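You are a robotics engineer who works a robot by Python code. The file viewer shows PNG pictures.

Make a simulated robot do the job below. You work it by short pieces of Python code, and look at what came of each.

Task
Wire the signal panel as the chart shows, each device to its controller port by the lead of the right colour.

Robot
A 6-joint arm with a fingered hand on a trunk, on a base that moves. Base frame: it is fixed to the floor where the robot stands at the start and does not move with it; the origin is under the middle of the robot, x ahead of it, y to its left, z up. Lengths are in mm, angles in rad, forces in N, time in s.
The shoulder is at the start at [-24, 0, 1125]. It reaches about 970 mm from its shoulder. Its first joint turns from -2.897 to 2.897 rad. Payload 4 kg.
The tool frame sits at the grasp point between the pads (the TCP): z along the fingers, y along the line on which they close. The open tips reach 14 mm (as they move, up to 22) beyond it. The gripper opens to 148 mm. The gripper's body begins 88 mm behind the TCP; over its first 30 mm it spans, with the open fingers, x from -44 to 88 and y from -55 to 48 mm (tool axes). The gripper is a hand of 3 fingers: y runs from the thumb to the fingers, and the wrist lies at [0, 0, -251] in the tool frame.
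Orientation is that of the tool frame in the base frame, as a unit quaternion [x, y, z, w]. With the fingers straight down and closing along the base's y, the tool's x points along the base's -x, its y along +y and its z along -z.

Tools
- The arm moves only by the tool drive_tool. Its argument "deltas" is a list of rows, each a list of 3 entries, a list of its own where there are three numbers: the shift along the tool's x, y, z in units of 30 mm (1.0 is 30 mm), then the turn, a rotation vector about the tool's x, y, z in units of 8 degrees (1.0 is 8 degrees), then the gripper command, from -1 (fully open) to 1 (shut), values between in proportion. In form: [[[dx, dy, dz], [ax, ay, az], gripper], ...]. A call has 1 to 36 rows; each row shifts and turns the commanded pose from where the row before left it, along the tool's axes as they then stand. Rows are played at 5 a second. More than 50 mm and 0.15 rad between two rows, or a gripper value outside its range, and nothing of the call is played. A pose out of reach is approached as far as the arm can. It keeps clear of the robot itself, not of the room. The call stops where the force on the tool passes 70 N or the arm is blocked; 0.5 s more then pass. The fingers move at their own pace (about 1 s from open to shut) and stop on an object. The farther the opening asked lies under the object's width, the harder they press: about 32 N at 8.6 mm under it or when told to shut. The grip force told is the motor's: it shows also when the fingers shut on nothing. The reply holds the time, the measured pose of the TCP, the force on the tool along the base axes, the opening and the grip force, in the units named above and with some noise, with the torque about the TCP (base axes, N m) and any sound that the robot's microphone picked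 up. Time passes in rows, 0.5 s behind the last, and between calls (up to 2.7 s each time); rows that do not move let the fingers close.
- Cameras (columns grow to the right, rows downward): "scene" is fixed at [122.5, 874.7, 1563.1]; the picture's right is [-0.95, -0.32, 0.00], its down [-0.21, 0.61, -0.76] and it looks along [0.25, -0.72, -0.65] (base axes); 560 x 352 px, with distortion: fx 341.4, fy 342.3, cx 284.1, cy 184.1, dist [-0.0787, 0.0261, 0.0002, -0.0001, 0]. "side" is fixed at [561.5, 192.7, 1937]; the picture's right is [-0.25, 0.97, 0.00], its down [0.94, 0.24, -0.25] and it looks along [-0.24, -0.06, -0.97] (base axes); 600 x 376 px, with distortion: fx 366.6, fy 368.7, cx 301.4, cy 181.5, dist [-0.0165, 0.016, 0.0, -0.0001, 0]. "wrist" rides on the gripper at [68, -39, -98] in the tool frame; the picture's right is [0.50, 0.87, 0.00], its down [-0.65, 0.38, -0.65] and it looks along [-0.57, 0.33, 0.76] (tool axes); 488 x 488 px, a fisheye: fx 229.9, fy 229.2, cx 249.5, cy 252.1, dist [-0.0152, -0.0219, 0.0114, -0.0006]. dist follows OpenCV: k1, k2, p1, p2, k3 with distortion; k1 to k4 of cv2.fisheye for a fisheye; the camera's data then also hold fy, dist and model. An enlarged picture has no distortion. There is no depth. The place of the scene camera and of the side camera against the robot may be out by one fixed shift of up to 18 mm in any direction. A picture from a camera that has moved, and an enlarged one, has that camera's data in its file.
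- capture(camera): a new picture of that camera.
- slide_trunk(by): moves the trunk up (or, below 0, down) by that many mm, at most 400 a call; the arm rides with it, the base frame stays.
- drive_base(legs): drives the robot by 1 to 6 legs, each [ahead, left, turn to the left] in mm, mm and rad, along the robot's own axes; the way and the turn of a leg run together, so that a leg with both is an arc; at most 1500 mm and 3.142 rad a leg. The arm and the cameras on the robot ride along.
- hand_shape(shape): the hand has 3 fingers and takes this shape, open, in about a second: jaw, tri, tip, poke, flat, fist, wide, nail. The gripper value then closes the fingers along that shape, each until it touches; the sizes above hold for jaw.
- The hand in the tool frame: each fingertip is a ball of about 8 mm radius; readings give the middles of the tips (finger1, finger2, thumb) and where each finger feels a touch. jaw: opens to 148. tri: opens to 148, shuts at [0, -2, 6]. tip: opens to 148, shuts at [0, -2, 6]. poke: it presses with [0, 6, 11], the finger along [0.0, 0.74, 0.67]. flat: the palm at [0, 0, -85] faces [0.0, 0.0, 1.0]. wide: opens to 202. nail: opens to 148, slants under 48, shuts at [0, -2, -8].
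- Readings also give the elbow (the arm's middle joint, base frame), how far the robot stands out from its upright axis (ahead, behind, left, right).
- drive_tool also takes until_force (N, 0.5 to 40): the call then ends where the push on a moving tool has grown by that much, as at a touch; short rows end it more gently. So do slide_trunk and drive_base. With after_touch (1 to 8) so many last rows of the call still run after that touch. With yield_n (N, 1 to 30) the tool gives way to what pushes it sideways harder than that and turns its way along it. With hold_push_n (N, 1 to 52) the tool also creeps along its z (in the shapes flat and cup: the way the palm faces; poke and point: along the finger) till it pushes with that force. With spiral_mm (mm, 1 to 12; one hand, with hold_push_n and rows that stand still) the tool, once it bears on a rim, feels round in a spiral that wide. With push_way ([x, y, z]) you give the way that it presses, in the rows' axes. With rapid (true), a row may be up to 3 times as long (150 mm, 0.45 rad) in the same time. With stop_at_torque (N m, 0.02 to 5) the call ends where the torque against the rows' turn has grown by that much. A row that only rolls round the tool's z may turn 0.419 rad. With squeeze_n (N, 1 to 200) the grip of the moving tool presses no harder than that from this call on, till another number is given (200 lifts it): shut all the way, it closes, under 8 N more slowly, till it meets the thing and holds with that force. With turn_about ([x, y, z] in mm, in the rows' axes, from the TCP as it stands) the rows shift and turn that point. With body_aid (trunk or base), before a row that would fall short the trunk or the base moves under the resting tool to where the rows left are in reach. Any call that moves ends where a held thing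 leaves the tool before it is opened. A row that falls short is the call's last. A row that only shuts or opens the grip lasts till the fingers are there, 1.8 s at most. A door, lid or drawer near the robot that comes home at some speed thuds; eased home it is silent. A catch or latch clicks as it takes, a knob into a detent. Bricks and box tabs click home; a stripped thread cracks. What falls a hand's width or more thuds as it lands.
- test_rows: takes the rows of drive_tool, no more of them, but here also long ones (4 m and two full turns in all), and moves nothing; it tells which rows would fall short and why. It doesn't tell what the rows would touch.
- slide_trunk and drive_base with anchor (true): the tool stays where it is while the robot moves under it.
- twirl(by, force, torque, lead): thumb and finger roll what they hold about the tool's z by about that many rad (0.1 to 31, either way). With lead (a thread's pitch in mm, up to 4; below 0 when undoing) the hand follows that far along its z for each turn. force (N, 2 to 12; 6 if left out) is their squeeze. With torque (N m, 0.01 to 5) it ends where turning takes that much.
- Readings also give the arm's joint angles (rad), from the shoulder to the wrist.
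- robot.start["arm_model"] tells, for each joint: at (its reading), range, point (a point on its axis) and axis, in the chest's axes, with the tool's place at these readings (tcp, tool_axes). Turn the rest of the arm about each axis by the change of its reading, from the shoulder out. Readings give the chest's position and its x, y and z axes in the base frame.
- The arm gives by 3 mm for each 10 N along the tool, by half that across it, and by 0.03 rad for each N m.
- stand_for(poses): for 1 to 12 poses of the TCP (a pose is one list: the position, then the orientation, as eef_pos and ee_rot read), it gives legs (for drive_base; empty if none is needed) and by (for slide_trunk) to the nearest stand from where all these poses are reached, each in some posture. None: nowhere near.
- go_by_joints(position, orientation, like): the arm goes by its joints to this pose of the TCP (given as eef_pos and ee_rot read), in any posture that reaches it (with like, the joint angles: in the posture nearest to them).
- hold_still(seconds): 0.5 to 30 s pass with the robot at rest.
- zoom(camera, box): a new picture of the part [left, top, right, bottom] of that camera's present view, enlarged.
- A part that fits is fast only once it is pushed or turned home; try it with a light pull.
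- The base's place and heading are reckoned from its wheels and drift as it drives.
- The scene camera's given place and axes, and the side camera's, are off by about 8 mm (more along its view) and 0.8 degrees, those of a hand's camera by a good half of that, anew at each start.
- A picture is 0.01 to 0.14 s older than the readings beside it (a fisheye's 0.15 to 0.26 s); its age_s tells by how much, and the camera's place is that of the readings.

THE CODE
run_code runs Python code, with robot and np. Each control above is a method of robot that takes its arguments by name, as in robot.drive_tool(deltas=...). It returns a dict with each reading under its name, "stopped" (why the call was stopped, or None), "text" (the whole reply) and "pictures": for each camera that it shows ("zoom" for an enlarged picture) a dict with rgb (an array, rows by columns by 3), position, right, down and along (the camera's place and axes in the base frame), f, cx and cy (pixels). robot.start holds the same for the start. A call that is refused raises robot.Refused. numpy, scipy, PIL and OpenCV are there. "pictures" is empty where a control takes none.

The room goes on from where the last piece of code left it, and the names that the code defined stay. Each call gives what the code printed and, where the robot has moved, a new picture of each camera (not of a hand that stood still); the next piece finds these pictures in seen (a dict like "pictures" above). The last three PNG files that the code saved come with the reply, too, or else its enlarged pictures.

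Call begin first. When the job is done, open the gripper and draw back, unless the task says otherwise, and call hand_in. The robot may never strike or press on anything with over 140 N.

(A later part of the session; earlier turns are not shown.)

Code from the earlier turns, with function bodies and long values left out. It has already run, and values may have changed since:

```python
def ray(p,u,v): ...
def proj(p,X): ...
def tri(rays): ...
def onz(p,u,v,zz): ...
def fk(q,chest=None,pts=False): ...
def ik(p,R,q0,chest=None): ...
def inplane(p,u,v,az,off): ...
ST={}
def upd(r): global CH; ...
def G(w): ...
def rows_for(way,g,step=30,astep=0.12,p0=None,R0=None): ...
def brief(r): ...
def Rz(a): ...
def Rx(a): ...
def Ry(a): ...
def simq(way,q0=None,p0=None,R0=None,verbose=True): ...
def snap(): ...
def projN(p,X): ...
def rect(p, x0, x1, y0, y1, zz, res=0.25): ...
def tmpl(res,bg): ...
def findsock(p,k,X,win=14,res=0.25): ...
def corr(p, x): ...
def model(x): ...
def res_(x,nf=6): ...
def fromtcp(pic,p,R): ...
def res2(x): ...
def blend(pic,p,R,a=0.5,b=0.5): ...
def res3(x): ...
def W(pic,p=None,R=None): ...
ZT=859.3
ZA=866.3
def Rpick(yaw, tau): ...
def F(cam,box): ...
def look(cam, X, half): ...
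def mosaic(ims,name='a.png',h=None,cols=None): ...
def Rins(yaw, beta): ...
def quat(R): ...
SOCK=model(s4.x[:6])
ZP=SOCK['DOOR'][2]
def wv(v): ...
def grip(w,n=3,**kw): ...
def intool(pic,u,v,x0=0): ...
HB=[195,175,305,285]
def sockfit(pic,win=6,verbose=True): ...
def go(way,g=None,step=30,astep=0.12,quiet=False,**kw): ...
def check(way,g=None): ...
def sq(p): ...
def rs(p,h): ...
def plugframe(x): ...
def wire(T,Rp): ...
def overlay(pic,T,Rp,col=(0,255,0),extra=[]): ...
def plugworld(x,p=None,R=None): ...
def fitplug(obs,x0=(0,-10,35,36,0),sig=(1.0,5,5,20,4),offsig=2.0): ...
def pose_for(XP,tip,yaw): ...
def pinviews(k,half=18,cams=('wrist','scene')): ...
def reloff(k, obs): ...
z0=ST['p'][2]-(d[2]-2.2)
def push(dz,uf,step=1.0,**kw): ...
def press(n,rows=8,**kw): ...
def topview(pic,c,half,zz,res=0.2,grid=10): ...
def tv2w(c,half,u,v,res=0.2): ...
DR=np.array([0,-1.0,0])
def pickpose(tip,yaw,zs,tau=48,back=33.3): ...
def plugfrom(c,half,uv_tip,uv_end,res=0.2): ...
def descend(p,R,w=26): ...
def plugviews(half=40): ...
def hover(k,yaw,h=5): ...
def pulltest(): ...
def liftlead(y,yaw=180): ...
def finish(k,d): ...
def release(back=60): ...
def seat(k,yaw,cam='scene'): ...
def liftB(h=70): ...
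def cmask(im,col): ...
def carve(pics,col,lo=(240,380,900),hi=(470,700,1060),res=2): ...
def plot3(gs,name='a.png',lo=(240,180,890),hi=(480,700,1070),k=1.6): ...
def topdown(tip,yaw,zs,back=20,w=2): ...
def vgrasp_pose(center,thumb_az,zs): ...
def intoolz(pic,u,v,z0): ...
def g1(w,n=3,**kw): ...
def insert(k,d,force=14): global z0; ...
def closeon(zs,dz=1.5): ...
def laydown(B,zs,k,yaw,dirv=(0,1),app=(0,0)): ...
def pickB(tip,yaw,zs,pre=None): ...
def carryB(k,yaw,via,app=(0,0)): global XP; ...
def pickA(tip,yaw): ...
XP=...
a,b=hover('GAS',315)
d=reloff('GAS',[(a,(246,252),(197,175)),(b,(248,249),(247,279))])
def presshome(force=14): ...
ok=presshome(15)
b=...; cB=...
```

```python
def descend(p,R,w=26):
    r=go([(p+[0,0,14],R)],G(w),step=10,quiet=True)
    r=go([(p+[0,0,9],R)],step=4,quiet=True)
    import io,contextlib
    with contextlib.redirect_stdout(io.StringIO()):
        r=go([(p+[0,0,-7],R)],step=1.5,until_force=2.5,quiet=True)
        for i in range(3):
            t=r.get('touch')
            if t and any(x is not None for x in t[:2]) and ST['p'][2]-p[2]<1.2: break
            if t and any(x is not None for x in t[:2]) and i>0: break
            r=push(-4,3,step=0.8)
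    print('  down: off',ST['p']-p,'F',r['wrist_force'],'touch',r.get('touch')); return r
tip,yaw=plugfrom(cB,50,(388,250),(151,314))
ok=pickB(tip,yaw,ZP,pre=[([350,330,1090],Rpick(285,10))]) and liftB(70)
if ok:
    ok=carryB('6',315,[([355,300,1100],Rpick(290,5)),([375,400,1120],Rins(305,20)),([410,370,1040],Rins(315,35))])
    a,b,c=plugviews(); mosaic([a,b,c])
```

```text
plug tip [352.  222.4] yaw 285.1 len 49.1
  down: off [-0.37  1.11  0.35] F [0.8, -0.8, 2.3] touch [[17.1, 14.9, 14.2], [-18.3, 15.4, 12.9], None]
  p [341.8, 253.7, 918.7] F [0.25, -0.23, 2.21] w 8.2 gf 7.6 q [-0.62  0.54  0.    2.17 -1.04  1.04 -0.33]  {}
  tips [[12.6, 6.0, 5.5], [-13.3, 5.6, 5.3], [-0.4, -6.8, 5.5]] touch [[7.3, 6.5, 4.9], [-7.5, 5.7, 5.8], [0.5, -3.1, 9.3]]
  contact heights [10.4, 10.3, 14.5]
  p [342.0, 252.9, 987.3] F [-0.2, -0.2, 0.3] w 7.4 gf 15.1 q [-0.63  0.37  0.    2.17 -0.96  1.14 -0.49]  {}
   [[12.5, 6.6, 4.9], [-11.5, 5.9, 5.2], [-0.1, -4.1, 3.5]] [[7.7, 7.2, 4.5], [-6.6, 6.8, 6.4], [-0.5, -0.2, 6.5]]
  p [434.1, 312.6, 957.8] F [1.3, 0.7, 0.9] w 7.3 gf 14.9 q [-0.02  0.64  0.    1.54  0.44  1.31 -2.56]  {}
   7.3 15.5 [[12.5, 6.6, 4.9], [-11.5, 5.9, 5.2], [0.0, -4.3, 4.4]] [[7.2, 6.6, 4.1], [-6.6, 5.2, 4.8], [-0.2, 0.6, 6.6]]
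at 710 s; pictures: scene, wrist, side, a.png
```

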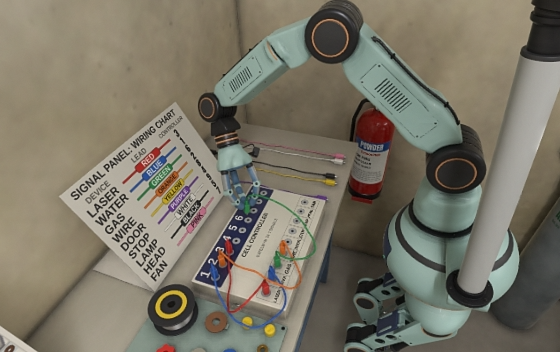

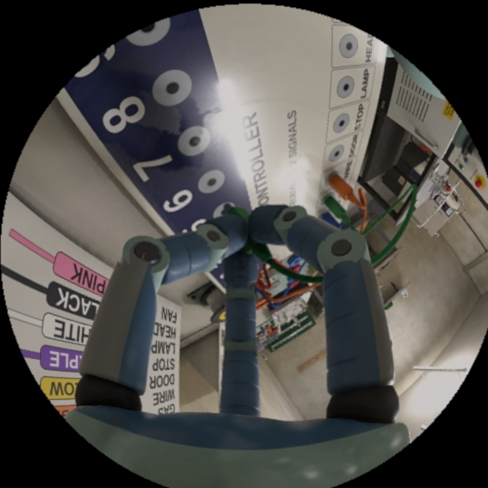

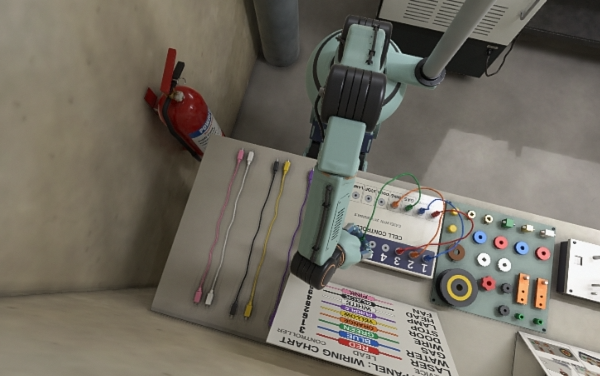

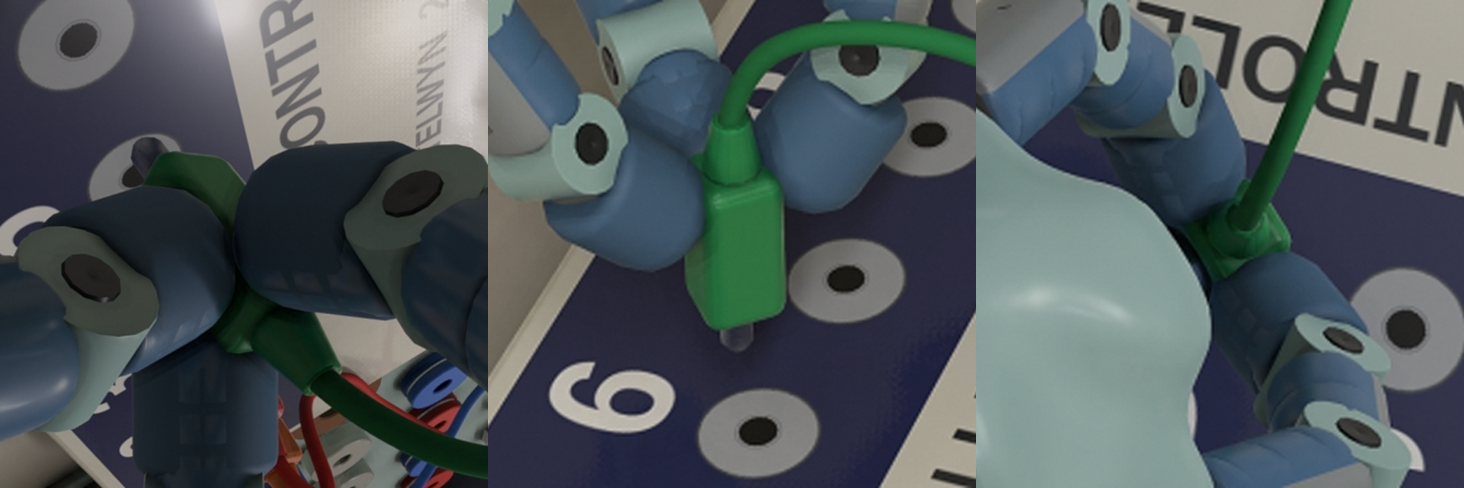

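```python
mosaic([look('side',[280,420,950],80),look('scene',[280,420,950],80)],h=450)
```

```text
at 710 s; pictures: a.png
```

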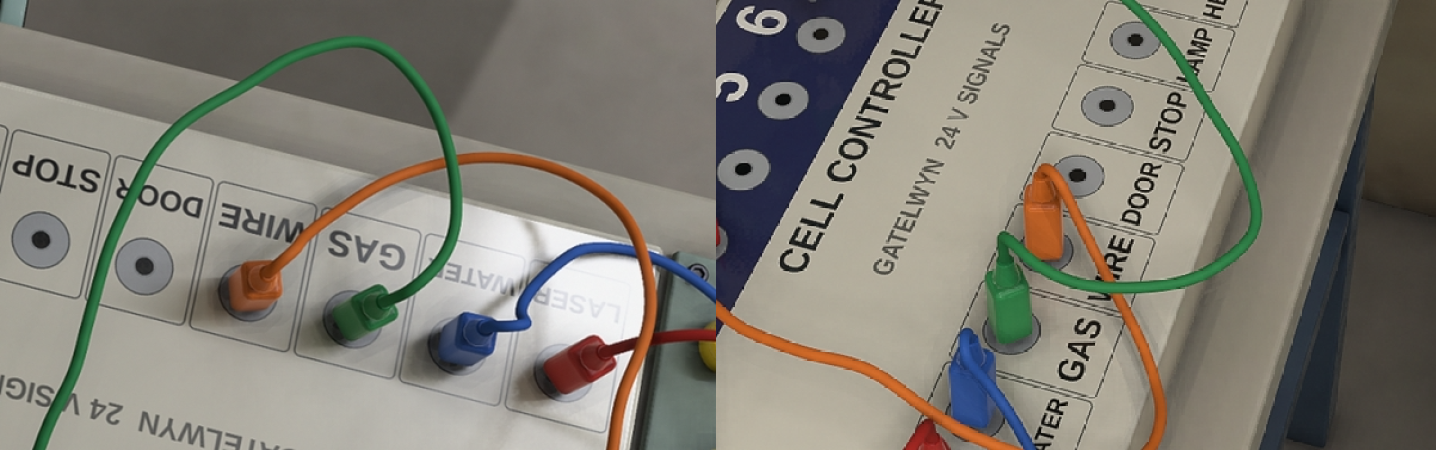

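```python
ok=carryB('6',315,[([425,330,1040],Rins(310,30)),([390,470,1140],Rins(295,15)),([380,660,1090],Rins(285,20)),([430,560,1060],Rins(295,25)),([445,420,1030],Rins(310,33))])
a,b,c=plugviews(); mosaic([a,b,c])
```

```text
p [434.2, 310.3, 961.4] F [-0.1, 0.2, -0.6] w 7.1 gf 14.7 q [-0.02  0.63  0.    1.54  0.44  1.32 -2.56]  {}
   7.1 15.0 [[12.5, 6.6, 4.9], [-11.5, 5.9, 5.2], [0.0, -4.3, 4.4]] [[6.8, 5.6, 4.7], [-7.1, 5.9, 5.3], [-0.6, -0.3, 7.3]]
at 726 s; pictures: scene, wrist, side, a.png
```

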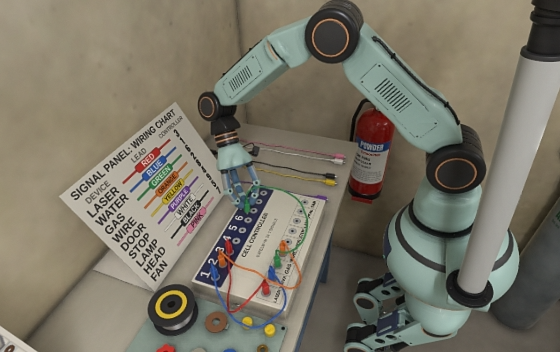

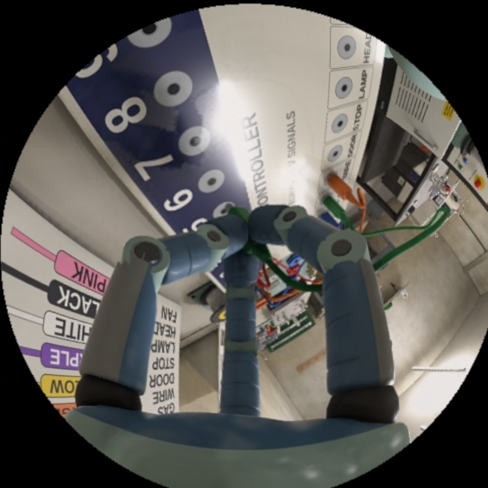

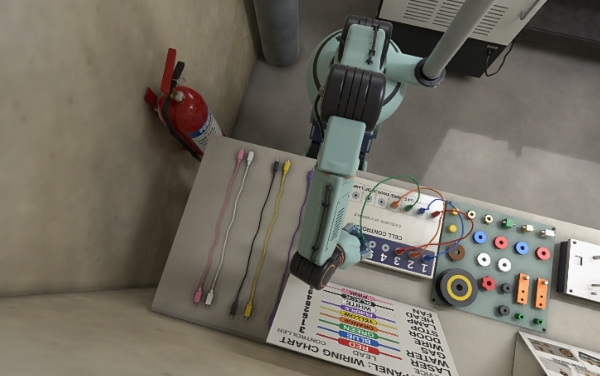

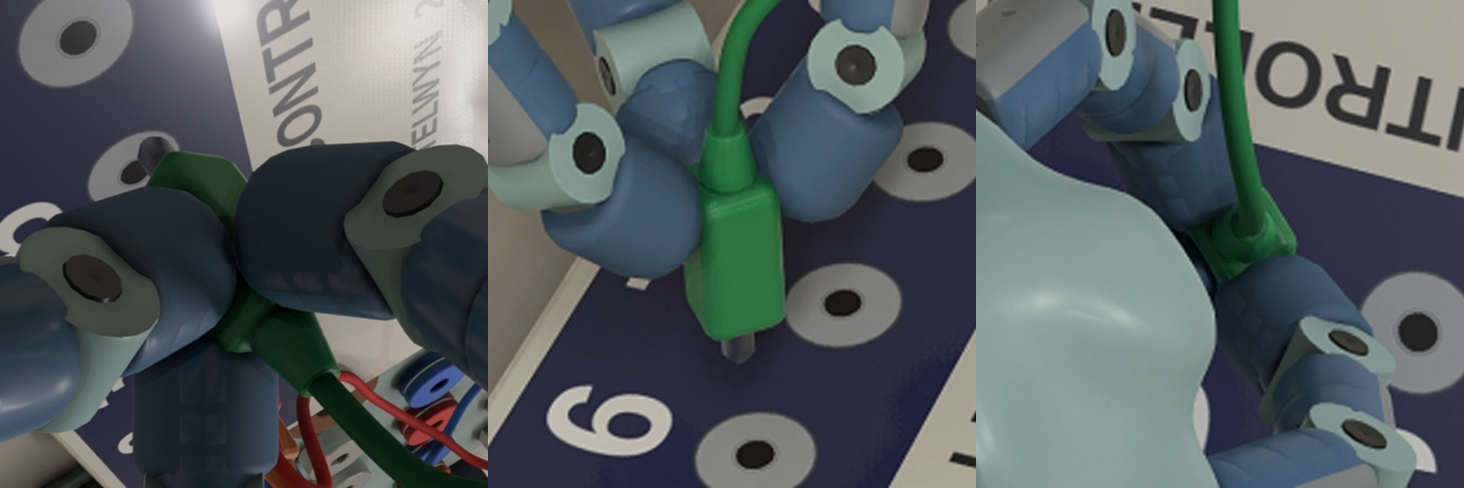

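```python
XP,off=fitplug([(a,2.2,154,152,2),(a,49,321,382,2),(a,39,283,326,4),(b,2.2,251,347,2),(b,39,239,178,3),(b,49,237,134,3),(c,49,276,226,4),(c,39,270,236,4)],sig=(1.5,6,6,20,4))
w_=[pose_for(XP,SOCK['6']+DR+[0,0,26],y_) for y_ in (300,285,270,255,245)]
simq(w_[-1:])
if check(w_): r=go(w_,astep=0.06); r=upd(robot.hold_still(seconds=2))
mosaic([look('side',[330,380,950],110),look('scene',[330,380,950],110)],h=400)
```

```text
plug [ -1.34 -10.48  37.9   33.96  -2.03  -0.77   0.97  -0.52] res [ 0.23 -0.23  0.16  0.04 -0.5   0.09 -0.15 -0.24 -0.36  0.71 -0.89 -0.2  -0.12 -0.65 -0.5  -1.13 -0.9  -0.08  0.48 -0.1  -0.51 -0.38  0.49 -0.26]
  sim [419.62 309.13 963.52] [ 0.05  0.31  2.17  1.11  0.64 -2.13] 0.0
  p [420.1, 309.5, 963.1] F [0.2, -1.2, -0.2] w 6.1 gf 15.3 q [ 0.05  0.3   0.    2.17  1.13  0.64 -2.14]  {}
at 733 s; pictures: scene, wrist, side, a.png
```

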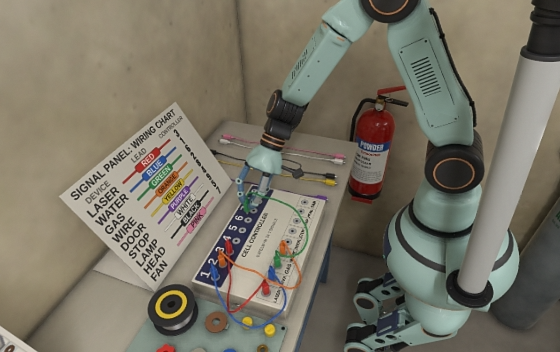

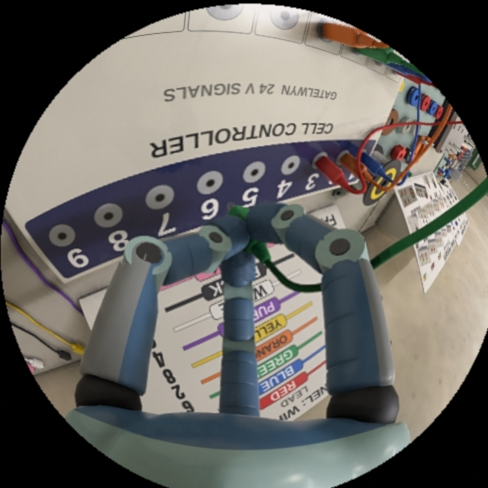

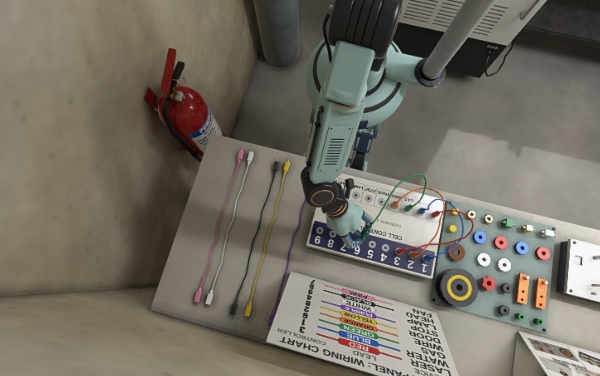

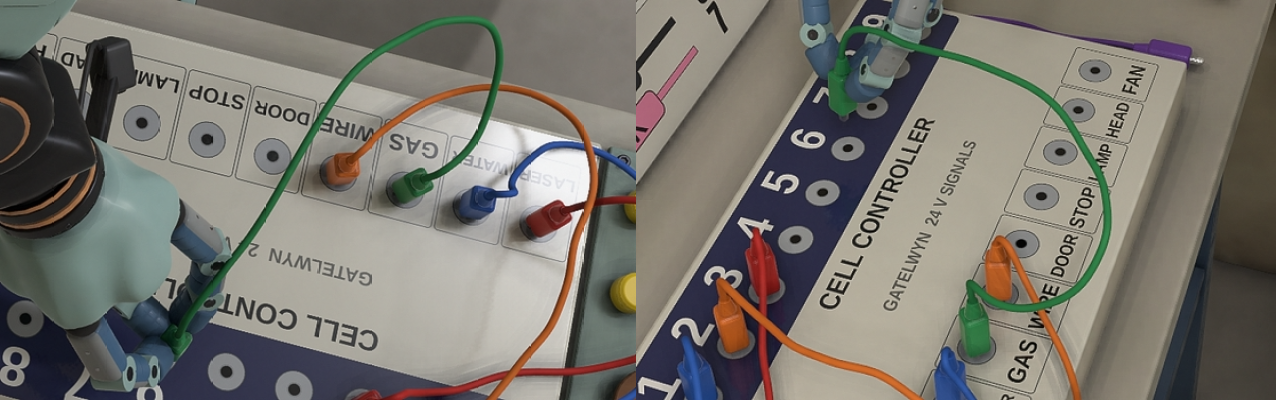

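```python
a,b=hover('6',245); print(ST['r'].get('touch'),ST['r']['mean force'])
```

```text
[[7.3, 4.8, 4.7], [-7.8, 4.5, 4.3], [0.0, 1.3, 5.9]] [-0.21, 0.06, 0.2]
at 735 s; pictures: scene, wrist, side, a.png
```

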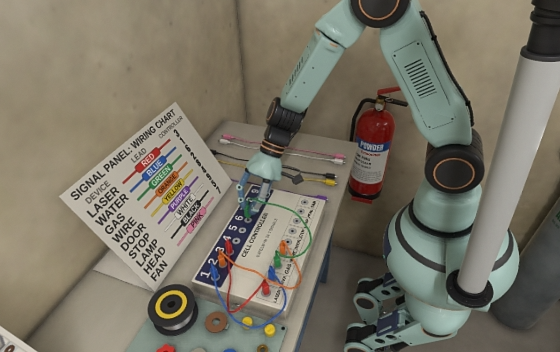

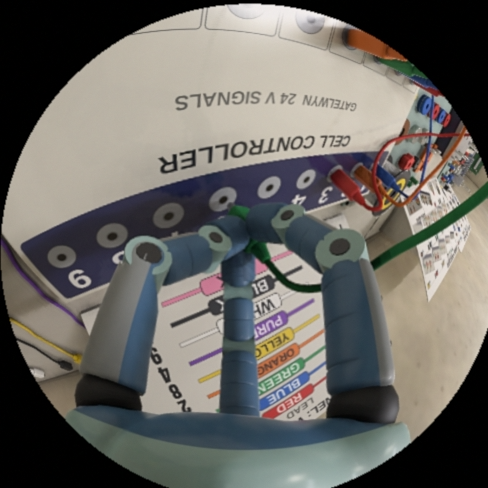

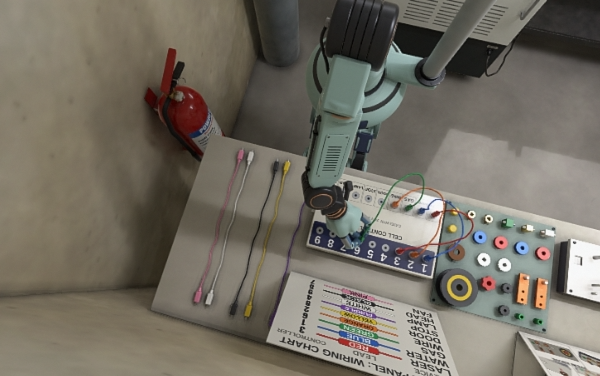

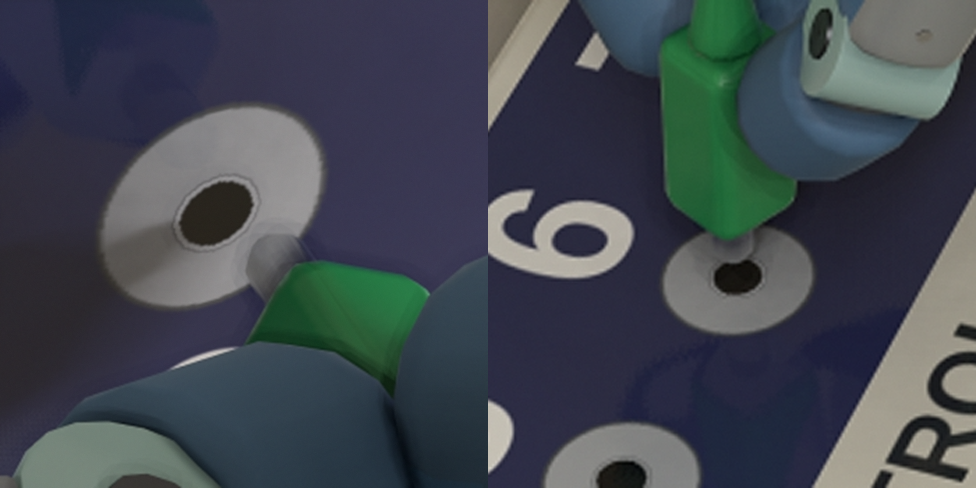

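```python
a0,b0,c0=plugviews(32); T,Rp=plugworld(XP)
mosaic([a0,b0,c0,overlay(b0,T,Rp)],h=488,cols=2)
```

```text
at 735 s; pictures: a.png
```

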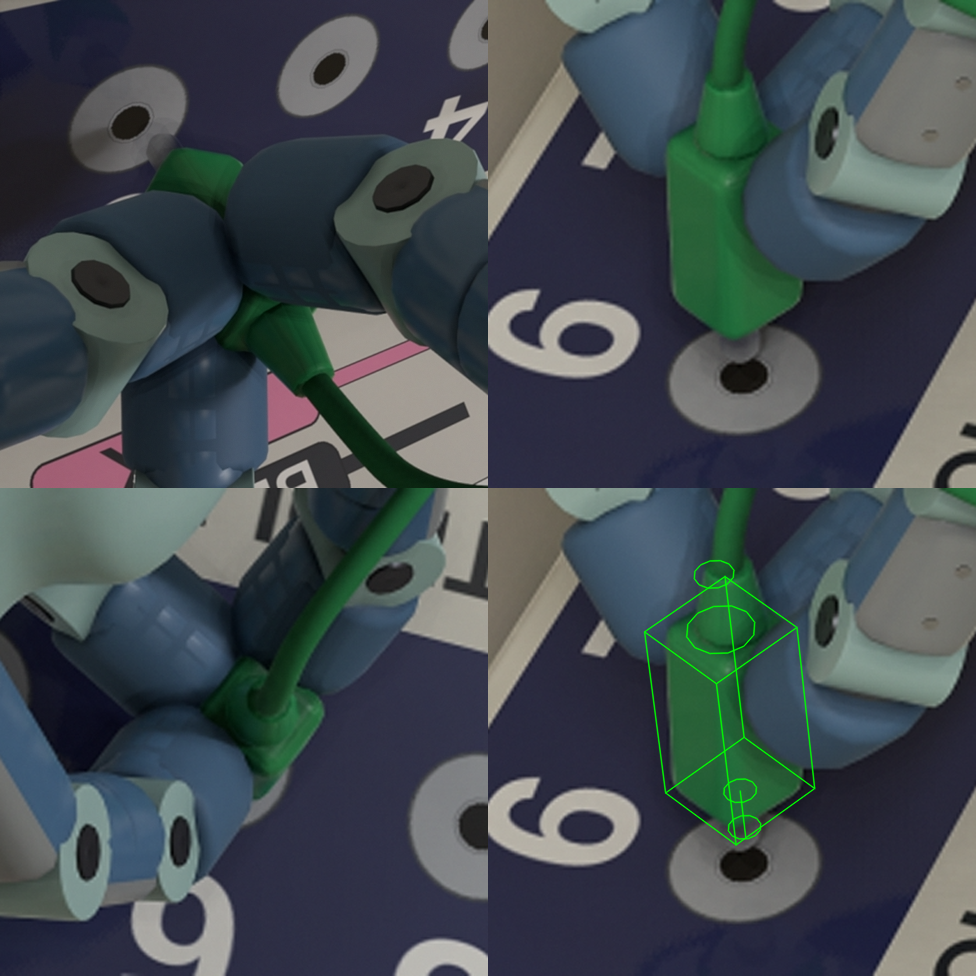

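```python
XP,off=fitplug([(a0,2.2,163,150,2),(a0,49,314,383,2),(a0,39,280,322,4),(b0,2.2,251,345,2),(b0,39,242,135,3),(b0,49,240,82,3),(c0,49,274,214,4),(c0,39,266,230,4)],sig=(1.5,6,6,20,6))
print(plugworld(XP)[1][:,2])
a,b=hover('6',245)
```

```text
plug [-0.98 -9.83 36.91 30.32 -1.74  0.29  1.71 -0.79] res [ 0.22 -0.15  0.23 -0.41 -0.61  0.84 -0.   -0.2  -0.78  1.1  -1.18 -0.53 -0.51 -0.65 -0.38 -2.08 -0.65  0.03  0.32 -0.28 -0.29  0.15  0.86 -0.4 ]
[ 0.02  0.06 -1.  ]
at 736 s; pictures: scene, wrist, side, a.png
```

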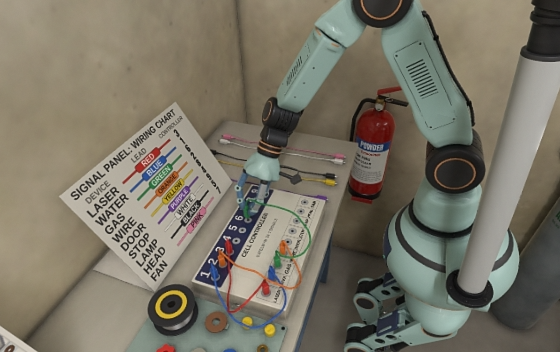

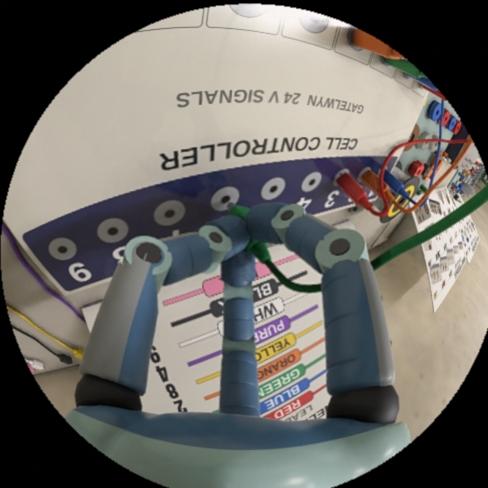

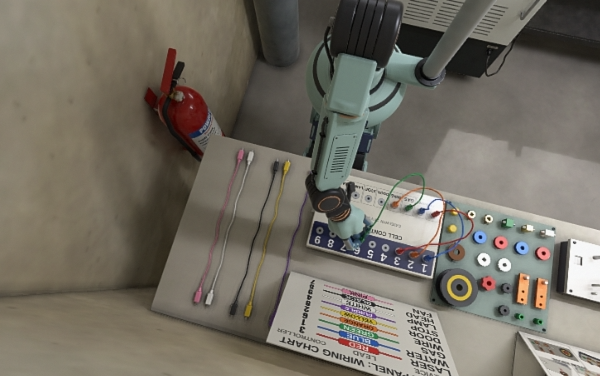

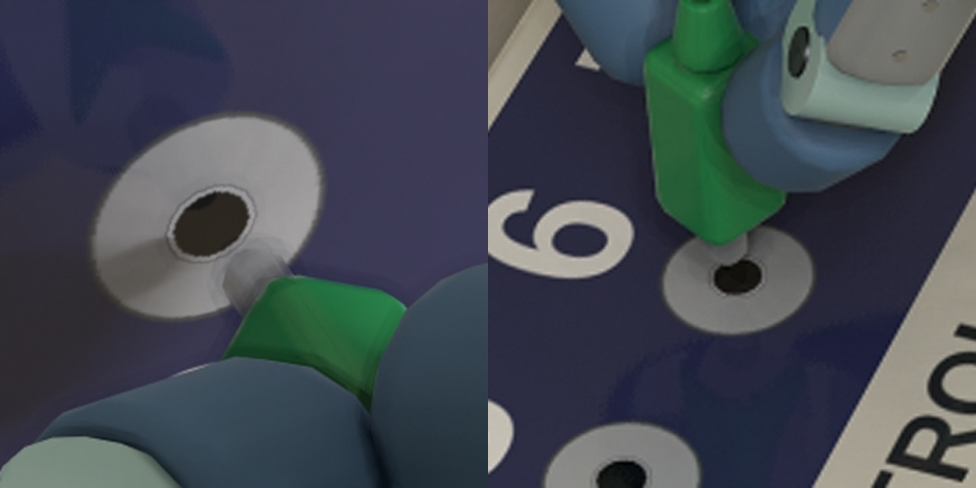

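```python
d=reloff('6',[(a,(250,277),(211,223)),(b,(240,248),(250,277))])
ok=finish('6',d)
if ok:
    s_=[seat('6',245)]
    r=go([([380,230,1080],Rins(240,5)),([300,20,1060],Rpick(180,10))],G(26),step=20)
    cB=np.array([290,130,ZA]); c=look('side',cB,90)
    mosaic([topview(c,cB,80,ZA,0.32)]+s_,h=500)
```

```text
hole seen at [ 0.02 -1.14]
   hole seen at [-0.58  0.22]
   pin rel [0.66 0.72 6.23] [0.09755374873513627, 0.09755374873513079]
  p [421.6, 309.1, 934.8] F [0.2, -0.8, 0.7] w 6.1 gf 15.4 q [ 0.02  0.36  0.    2.16  1.11  0.56 -2.13] STOP:stopped in row 9: the force on the tool changed by as much as was asked; the commanded pose now lies on the row's line, as far along as the tool got {}
    ['moment: [0.06, 0.01, -0.01]', 'touch: [[7.3, 5.2, 4.3], [-6.6, 4.5, 4.6], [0.2, 0.5, 6.1]]']
depth 3.2
  p [420.2, 309.2, 928.3] F [-0.37, -1.39, 8.06] w 6.2 gf 15.4 q [ 0.02  0.37  0.    2.16  1.12  0.56 -2.14]  {}
    ['moment: [0.07, -0.05, 0.02]', 'fingertips: [[12.5, 5.4, 4.6], [-12.2, 5.0, 4.7], [0.1, -1.9, 3.1]]', 'touch: [[7.2, 4.3, 5.2], [-7.1, 5.0, 5.0], [0.0, 3.1, 5.2]]']
depth 9.7
  p [421.0, 308.6, 924.7] F [0.1, -2.14, 10.19] w 6.2 gf 15.0 q [ 0.02  0.38  0.    2.16  1.13  0.55 -2.16]  {'heard': 'snap'}
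    ['moment: [0.1, -0.02, 0.02]', 'fingertips: [[12.5, 5.4, 4.6], [-12.2, 5.0, 4.7], [0.3, -1.1, 1.4]]', 'touch: [[7.1, 4.4, 4.9], [-6.6, 4.7, 5.1], [-0.1, 3.1, 4.9]]', 'heard: snap']
depth 13.3
snap: True
  p [421.7, 310.4, 926.4] F [0.73, -0.62, -2.0] w 5.2 gf 14.3 q [ 0.01  0.38  0.    2.16  1.11  0.55 -2.13]  {}
  pull: rose 1.7
  p [421.7, 310.2, 926.8] F [-0.15, 0.01, -0.69] w 23.5 gf 0.0 q [ 0.02  0.38  0.    2.16  1.11  0.56 -2.13]  {}
  tips [[17.3, 9.5, 6.0], [-16.7, 10.3, 5.8], [-0.2, -20.0, 5.9]] touch None
  p [409.5, 280.8, 1010.4] F [1.0, -0.1, 0.0] w 23.5 gf 0.0 q [ 0.09  0.18  0.    2.15  0.86  0.71 -1.89]  {}
  p [300.7, 20.2, 1060.5] F [0.7, 0.6, -0.2] w 25.5 gf 0.1 q [ 0.47  0.1   0.    1.99 -0.03  1.09 -0.46]  {}
at 752 s; pictures: scene, wrist, side, a.png
```

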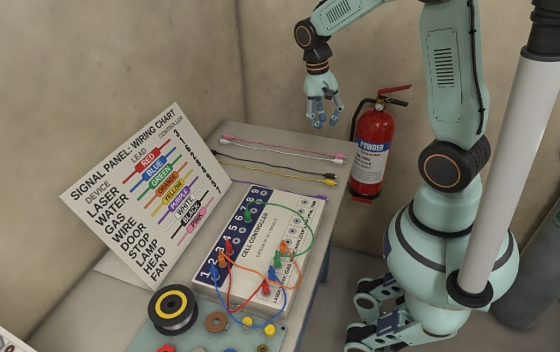

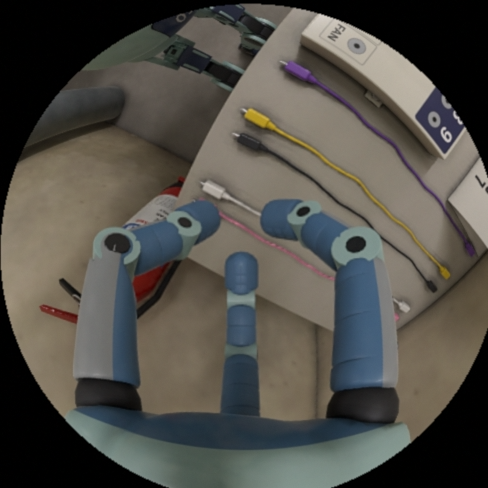

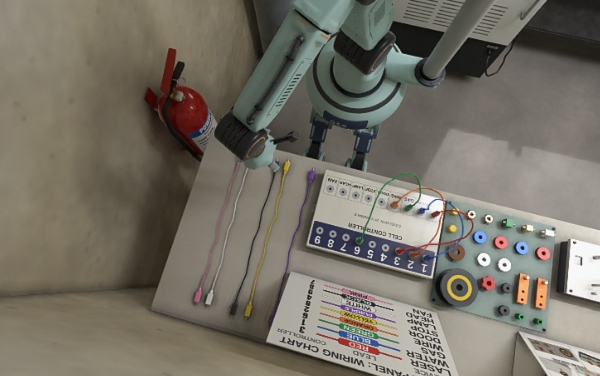

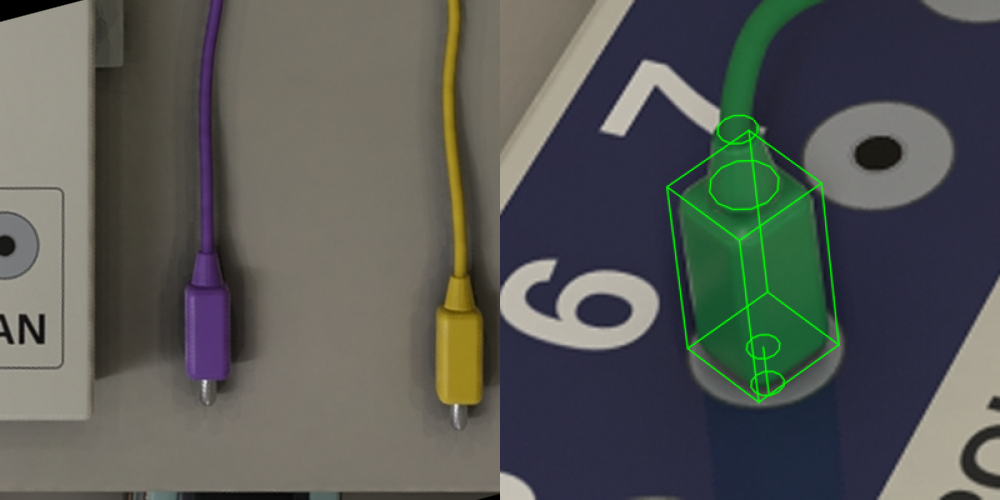

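```python
R=Rpick(150,48); f1=np.array([24.2,14,6])
p=np.array([271,162,ZT+10.5])+DR-R@f1
way=[(p+[0,-10,120],Rpick(150,35)),(p+[0,0,50],R),(p+[0,0,15],R)]
if check(way+[(p,R),(p+[0,-42,0],R)]):
    r=go(way[:2],G(40),quiet=True); r=go(way[2:],step=6,until_force=4)
    r=go([(p,R)],step=1.5,until_force=3); print(r.get('touch'),r['fingertips'],ST['p']-p)
mosaic([F('wrist',[170,130,370,330]),sq(look('scene',[275,150,880],60)),sq(look('side',[275,150,880],60))],h=420)
```

```text
p [256.5, 142.0, 898.6] F [0.0, 0.3, 1.3] w 39.2 gf 0.1 q [0.32 0.66 0.   1.91 0.19 1.28 0.05]  {}
  p [254.9, 140.8, 885.5] F [-0.8, 0.4, -0.4] w 39.2 gf 0.1 q [0.32 0.7  0.   1.91 0.19 1.25 0.05]  {}
None [[23.6, 13.9, 5.8], [-23.5, 13.7, 6.3], [0.1, -28.1, 5.9]] [ 0.25 -1.7   1.28]
at 758 s; pictures: scene, wrist, side, a.png
```

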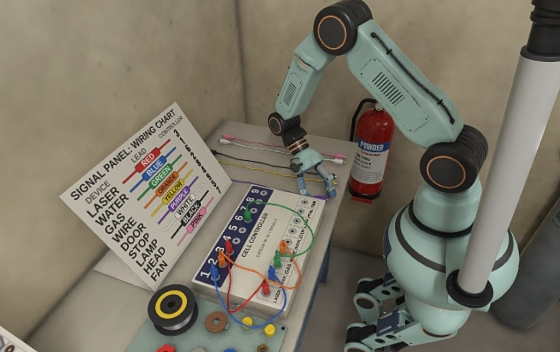

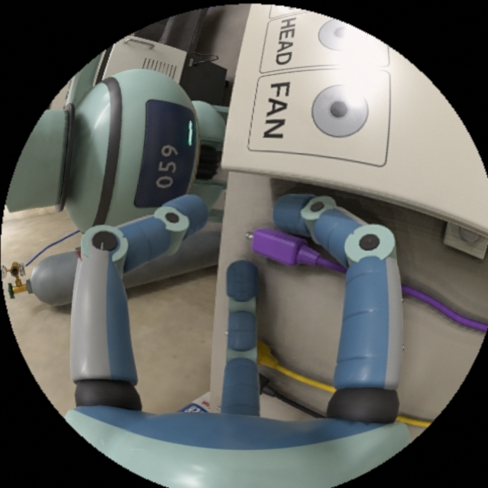

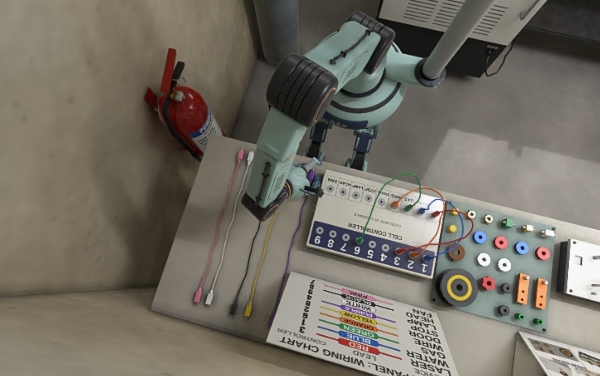

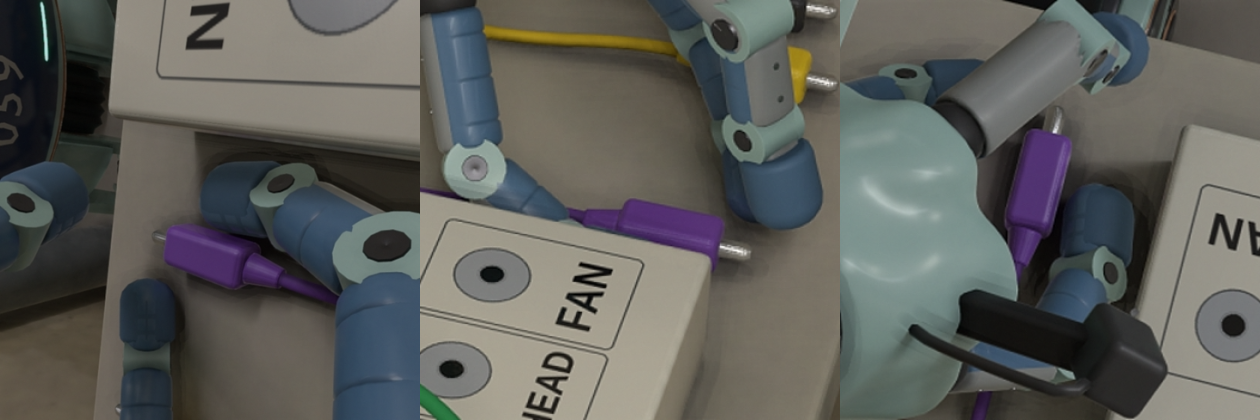

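```python
R2=Rpick(160,48); R3=Rpick(172,48)
r=go([(np.array([272,148,ZT+10.5])+DR-R2@f1,R2),(np.array([273,126,ZT+10.5])+DR-R3@f1,R3)],step=2.5,astep=0.04,until_force=5)
r=go([(ST['p']+[0,2,0],R3),(ST['p']+[0,2,30],R3)],step=6,quiet=True)
r=go([([300,0,1040],Rpick(180,15))],G(26))
cB=np.array([290,115,ZA]); c=look('side',cB,90)
mosaic([topview(c,cB,80,ZA,0.32)],h=500)
```

```text
p [264.1, 102.8, 883.0] F [-0.8, 0.1, 0.0] w 39.4 gf 0.1 q [ 0.24  0.73  0.    1.82 -0.06  1.3  -0.08]  {}
  p [298.1, 0.1, 1041.0] F [0.8, 0.0, -0.2] w 26.6 gf 0.1 q [ 0.48  0.2   0.    1.93 -0.07  1.14 -0.45]  {}
at 765 s; pictures: scene, wrist, side, a.png
```

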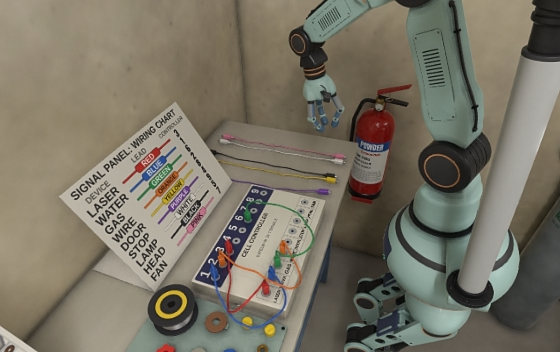

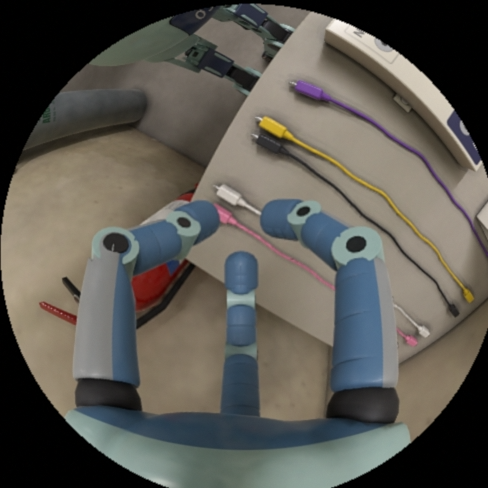

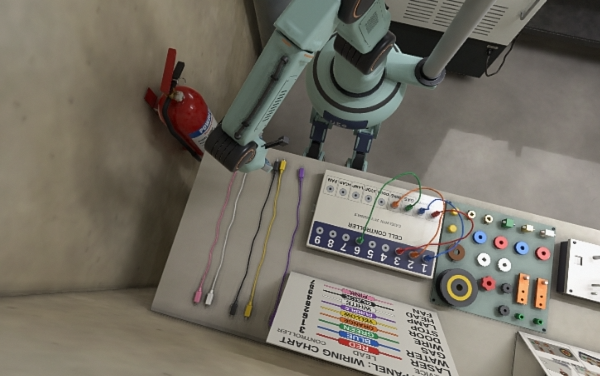

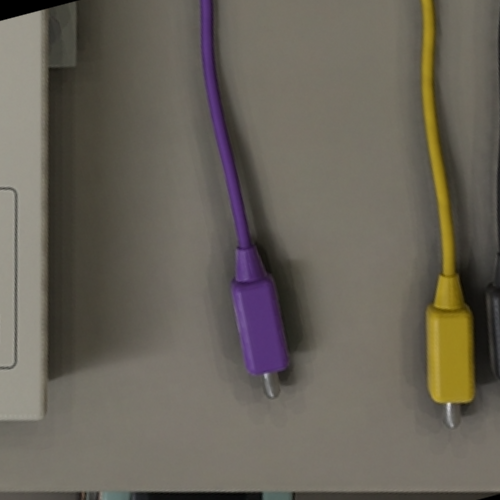

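```python
tip,yaw=plugfrom(cB,80,(273,398),(245,249),0.32)
dv=lambda y:np.array([np.cos(np.radians(y)),np.sin(np.radians(y))])
tip2=tip-dv(yaw)*34+dv(185)*34
XP=np.array([0,-9,35,34.5,0.])
ok=pickA(tip2,185)
if ok: mosaic([ST['a1'],F('wrist',HB)],'b.png',h=350)
ok=ok and liftlead(95) and laydown((358,205),ZP,'4',330,app=(20,0))
if ok:
    a,b,c=plugviews(); mosaic([a,b,c])
```

```text
plug tip [242.64 107.64] yaw 190.6 len 48.5
  down: off [ 0.61  2.34 -0.54] F [0.5, 0.9, 3.2] touch [[16.8, 13.6, 14.6], [-19.2, 16.7, 11.9], None]
  p [273.4, 113.1, 878.0] F [-0.25, -0.2, 2.29] w 7.9 gf 7.9 q [ 0.13  0.74  0.    1.81 -0.16  1.29 -0.12]  {}
  tips [[12.2, 5.6, 5.5], [-12.9, 5.9, 5.5], [-0.2, -8.0, 5.1]] touch [[6.7, 5.9, 5.3], [-8.2, 5.7, 5.9], [0.6, -2.8, 9.4]]
  contact heights [10.8, 10.5, 14.5]
  held 8.1 15.0 [[5.9, 5.6, 4.6], [-8.0, 4.4, 5.2], [0.5, 0.3, 5.6]]
  p [390.1, 96.0, 1334.7] F [0.0, 0.1, 0.2] w 7.5 gf 14.8 q [ 0.32 -0.1   0.    1.42  0.1   1.5  -0.3 ]  {}
  p [435.2, 389.8, 960.3] F [0.1, -0.1, 0.3] w 7.5 gf 14.7 q [-0.2   0.73  0.    1.36  0.38  1.43 -2.57]  {}
   7.5 15.1 [[12.0, 6.0, 4.8], [-11.9, 6.4, 5.6], [-0.4, -4.9, 4.2]] [[6.0, 5.4, 5.6], [-8.1, 7.1, 4.4], [0.3, -0.2, 6.7]]
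at 818 s; pictures: scene, wrist, side, b.png, a.png
```

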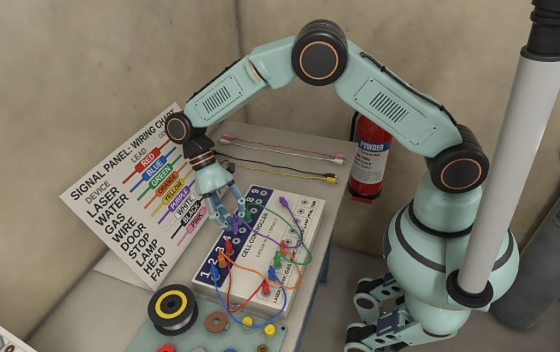

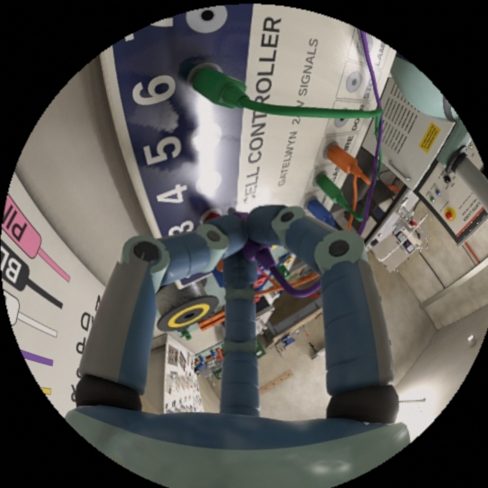

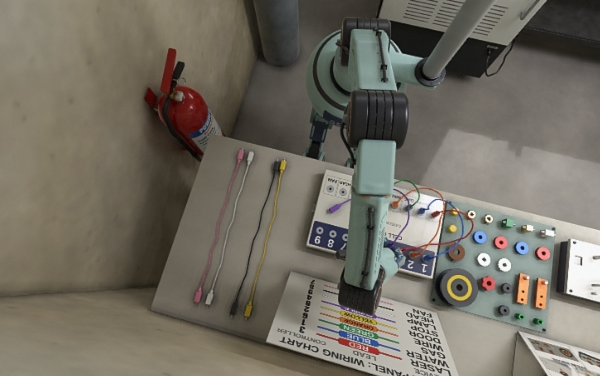

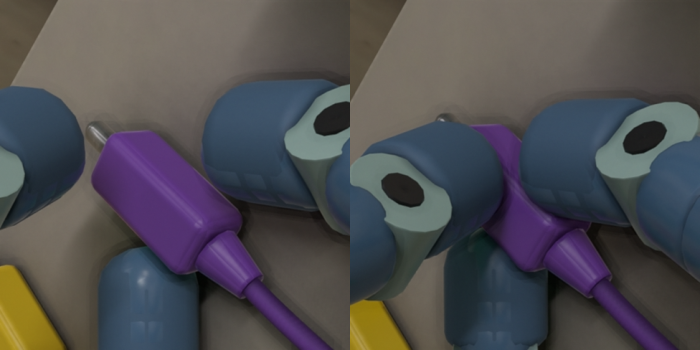

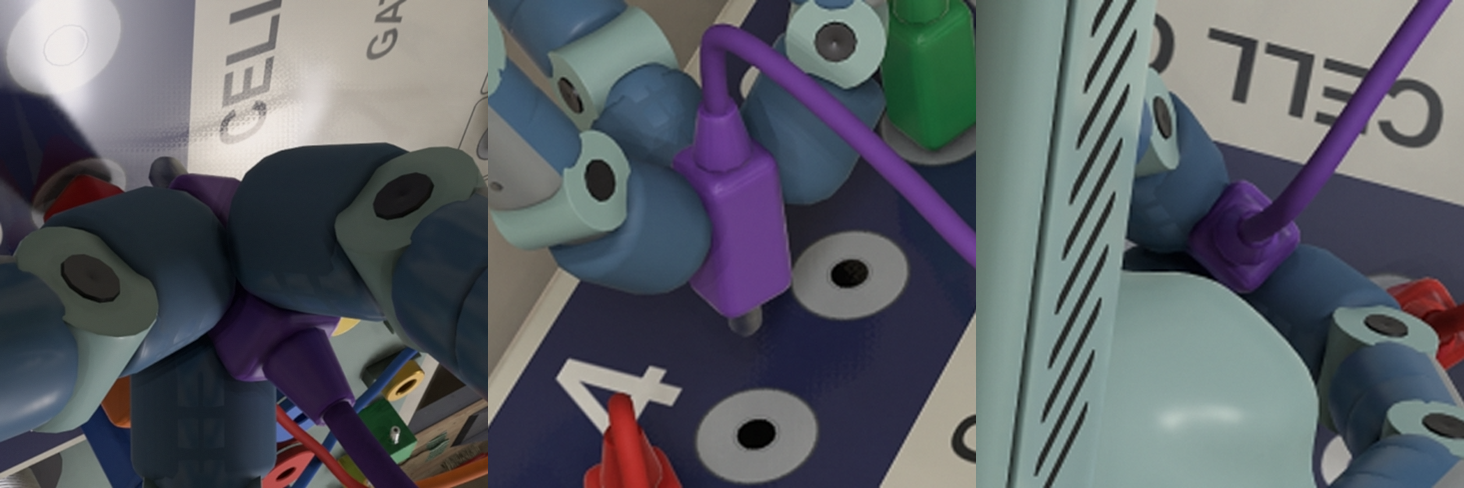

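```python
XP,off=fitplug([(a,2.2,166,171,2),(a,49,336,412,2),(a,39,294,354,4),(b,2.2,257,319,2),(b,39,234,153,3),(b,49,227,112,3),(c,49,282,226,4),(c,39,270,232,4)],sig=(1.5,6,6,20,5))
print(plugworld(XP)[1][:,2])
a,b=hover('4',330); print(ST['r'].get('touch'),ST['r']['mean force'])
```

```text
plug [-0.5  -8.07 33.15 33.5  -1.86 -0.98  0.69 -0.92] res [ 0.09  0.18 -0.12 -0.18  0.16 -0.16  0.08 -0.44 -0.12  1.    0.   -0.53 -0.02  0.15  0.06 -0.05 -0.34  0.32 -0.31 -0.13 -0.37 -0.49  0.35 -0.46]
[-0.02  0.05 -1.  ]
[[6.0, 5.7, 4.6], [-8.8, 6.2, 4.8], [0.5, 0.4, 6.9]] [-0.07, -0.22, -0.35]
at 820 s; pictures: scene, wrist, side, a.png
```

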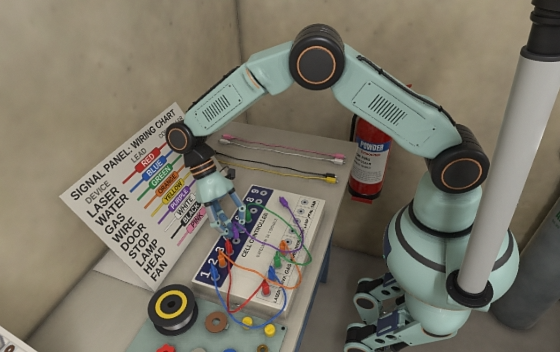

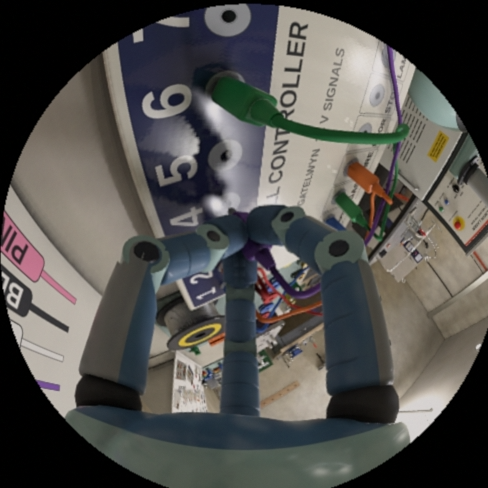

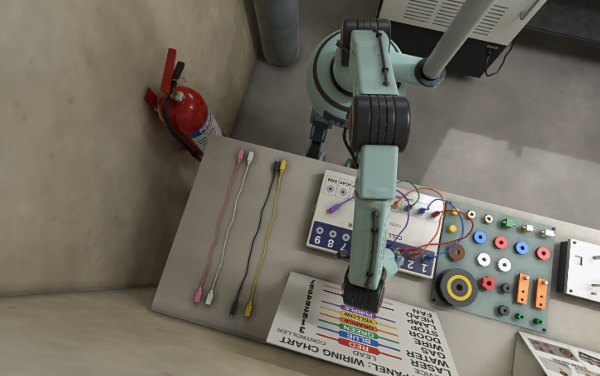

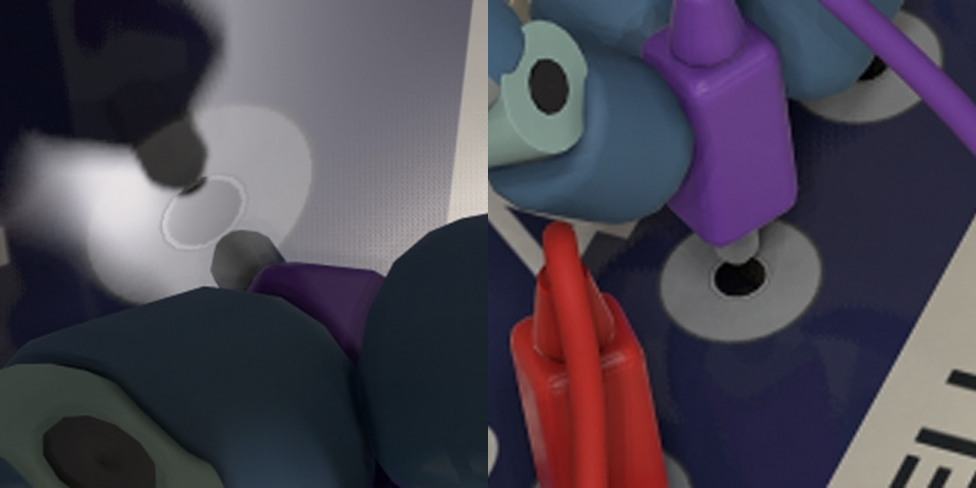

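```python
d=reloff('4',[(a,(241,260),(204,212)),(b,(251,246),(252,277))])
ok=finish('4',d)
if ok:
    s_=[seat('4',330)]
    r=go([([430,420,1090],Rins(310,15)),([380,450,1120],Rins(290,5))],G(26),step=20)
    cB=np.array([345,235,ZP+7]); c=look('side',cB,60); b=look('scene',cB,60)
    mosaic([topview(c,cB,50,ZP+7),topview(b,cB,50,ZP+7)]); mosaic(s_+[look('side',[340,330,950],110),look('scene',[340,330,950],110)],'b.png',h=380)
```

```text
hole seen at [-0.53 -0.83]
   hole seen at [-0.51  0.22]
   pin rel [-0.38 -0.04  6.06] [0.1394270657799146, 0.13942706577991593]
  p [436.7, 390.7, 929.7] F [0.3, -1.3, 0.0] w 7.5 gf 15.3 q [-0.22  0.76  0.    1.37  0.34  1.35 -2.54] STOP:stopped in row 10: the force on the tool changed by as much as was asked; the commanded pose now lies on the row's line, as far along as the tool got {}
    ['moment: [-0.04, 0.01, -0.01]', 'touch: [[5.9, 5.8, 4.6], [-8.5, 5.7, 5.2], [-1.0, 0.0, 6.9]]']
depth 4.1
  p [436.6, 389.9, 924.3] F [0.81, -1.72, 8.66] w 7.8 gf 14.7 q [-0.22  0.78  0.    1.36  0.35  1.35 -2.55]  {}
    ['moment: [0.06, 0.12, 0.0]', 'fingertips: [[11.3, 7.7, 4.7], [-11.7, 7.0, 5.1], [0.2, -4.5, 3.0]]', 'touch: [[5.6, 6.8, 4.9], [-6.6, 6.7, 4.8], [0.5, 1.0, 6.1]]']
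depth 9.5
  p [436.2, 390.7, 920.8] F [0.14, -1.97, 11.41] w 8.1 gf 14.7 q [-0.22  0.78  0.    1.36  0.35  1.35 -2.55]  {'heard': 'snap'}
    ['moment: [0.05, 0.09, -0.01]', 'fingertips: [[11.3, 7.7, 4.7], [-11.6, 7.7, 4.4], [0.5, -3.3, 2.3]]', 'touch: [[6.4, 6.6, 5.2], [-6.6, 7.8, 5.7], [0.7, 2.1, 6.5]]', 'heard: snap']
depth 13.0
snap: True
  p [436.4, 391.1, 923.1] F [-0.16, -0.98, -2.29] w 8.0 gf 14.8 q [-0.22  0.77  0.    1.37  0.34  1.34 -2.55]  {}
  pull: rose 2.3
  p [436.1, 390.4, 922.8] F [0.15, -0.31, -0.51] w 24.1 gf 0.1 q [-0.22  0.77  0.    1.37  0.34  1.34 -2.55]  {}
  tips [[17.1, 10.1, 5.5], [-16.6, 10.6, 5.6], [0.0, -19.4, 4.8]] touch None
  p [463.8, 377.3, 1003.2] F [-0.1, -0.4, -0.1] w 24.1 gf 0.1 q [-0.19  0.72  0.    1.21  0.32  1.55 -2.49]  {}
  p [380.8, 448.2, 1121.2] F [0.4, 0.4, 0.0] w 24.8 gf 0.0 q [-0.54  0.19  0.    1.67  0.02  1.15 -1.4 ]  {}
at 834 s; pictures: scene, wrist, side, a.png, b.png
```

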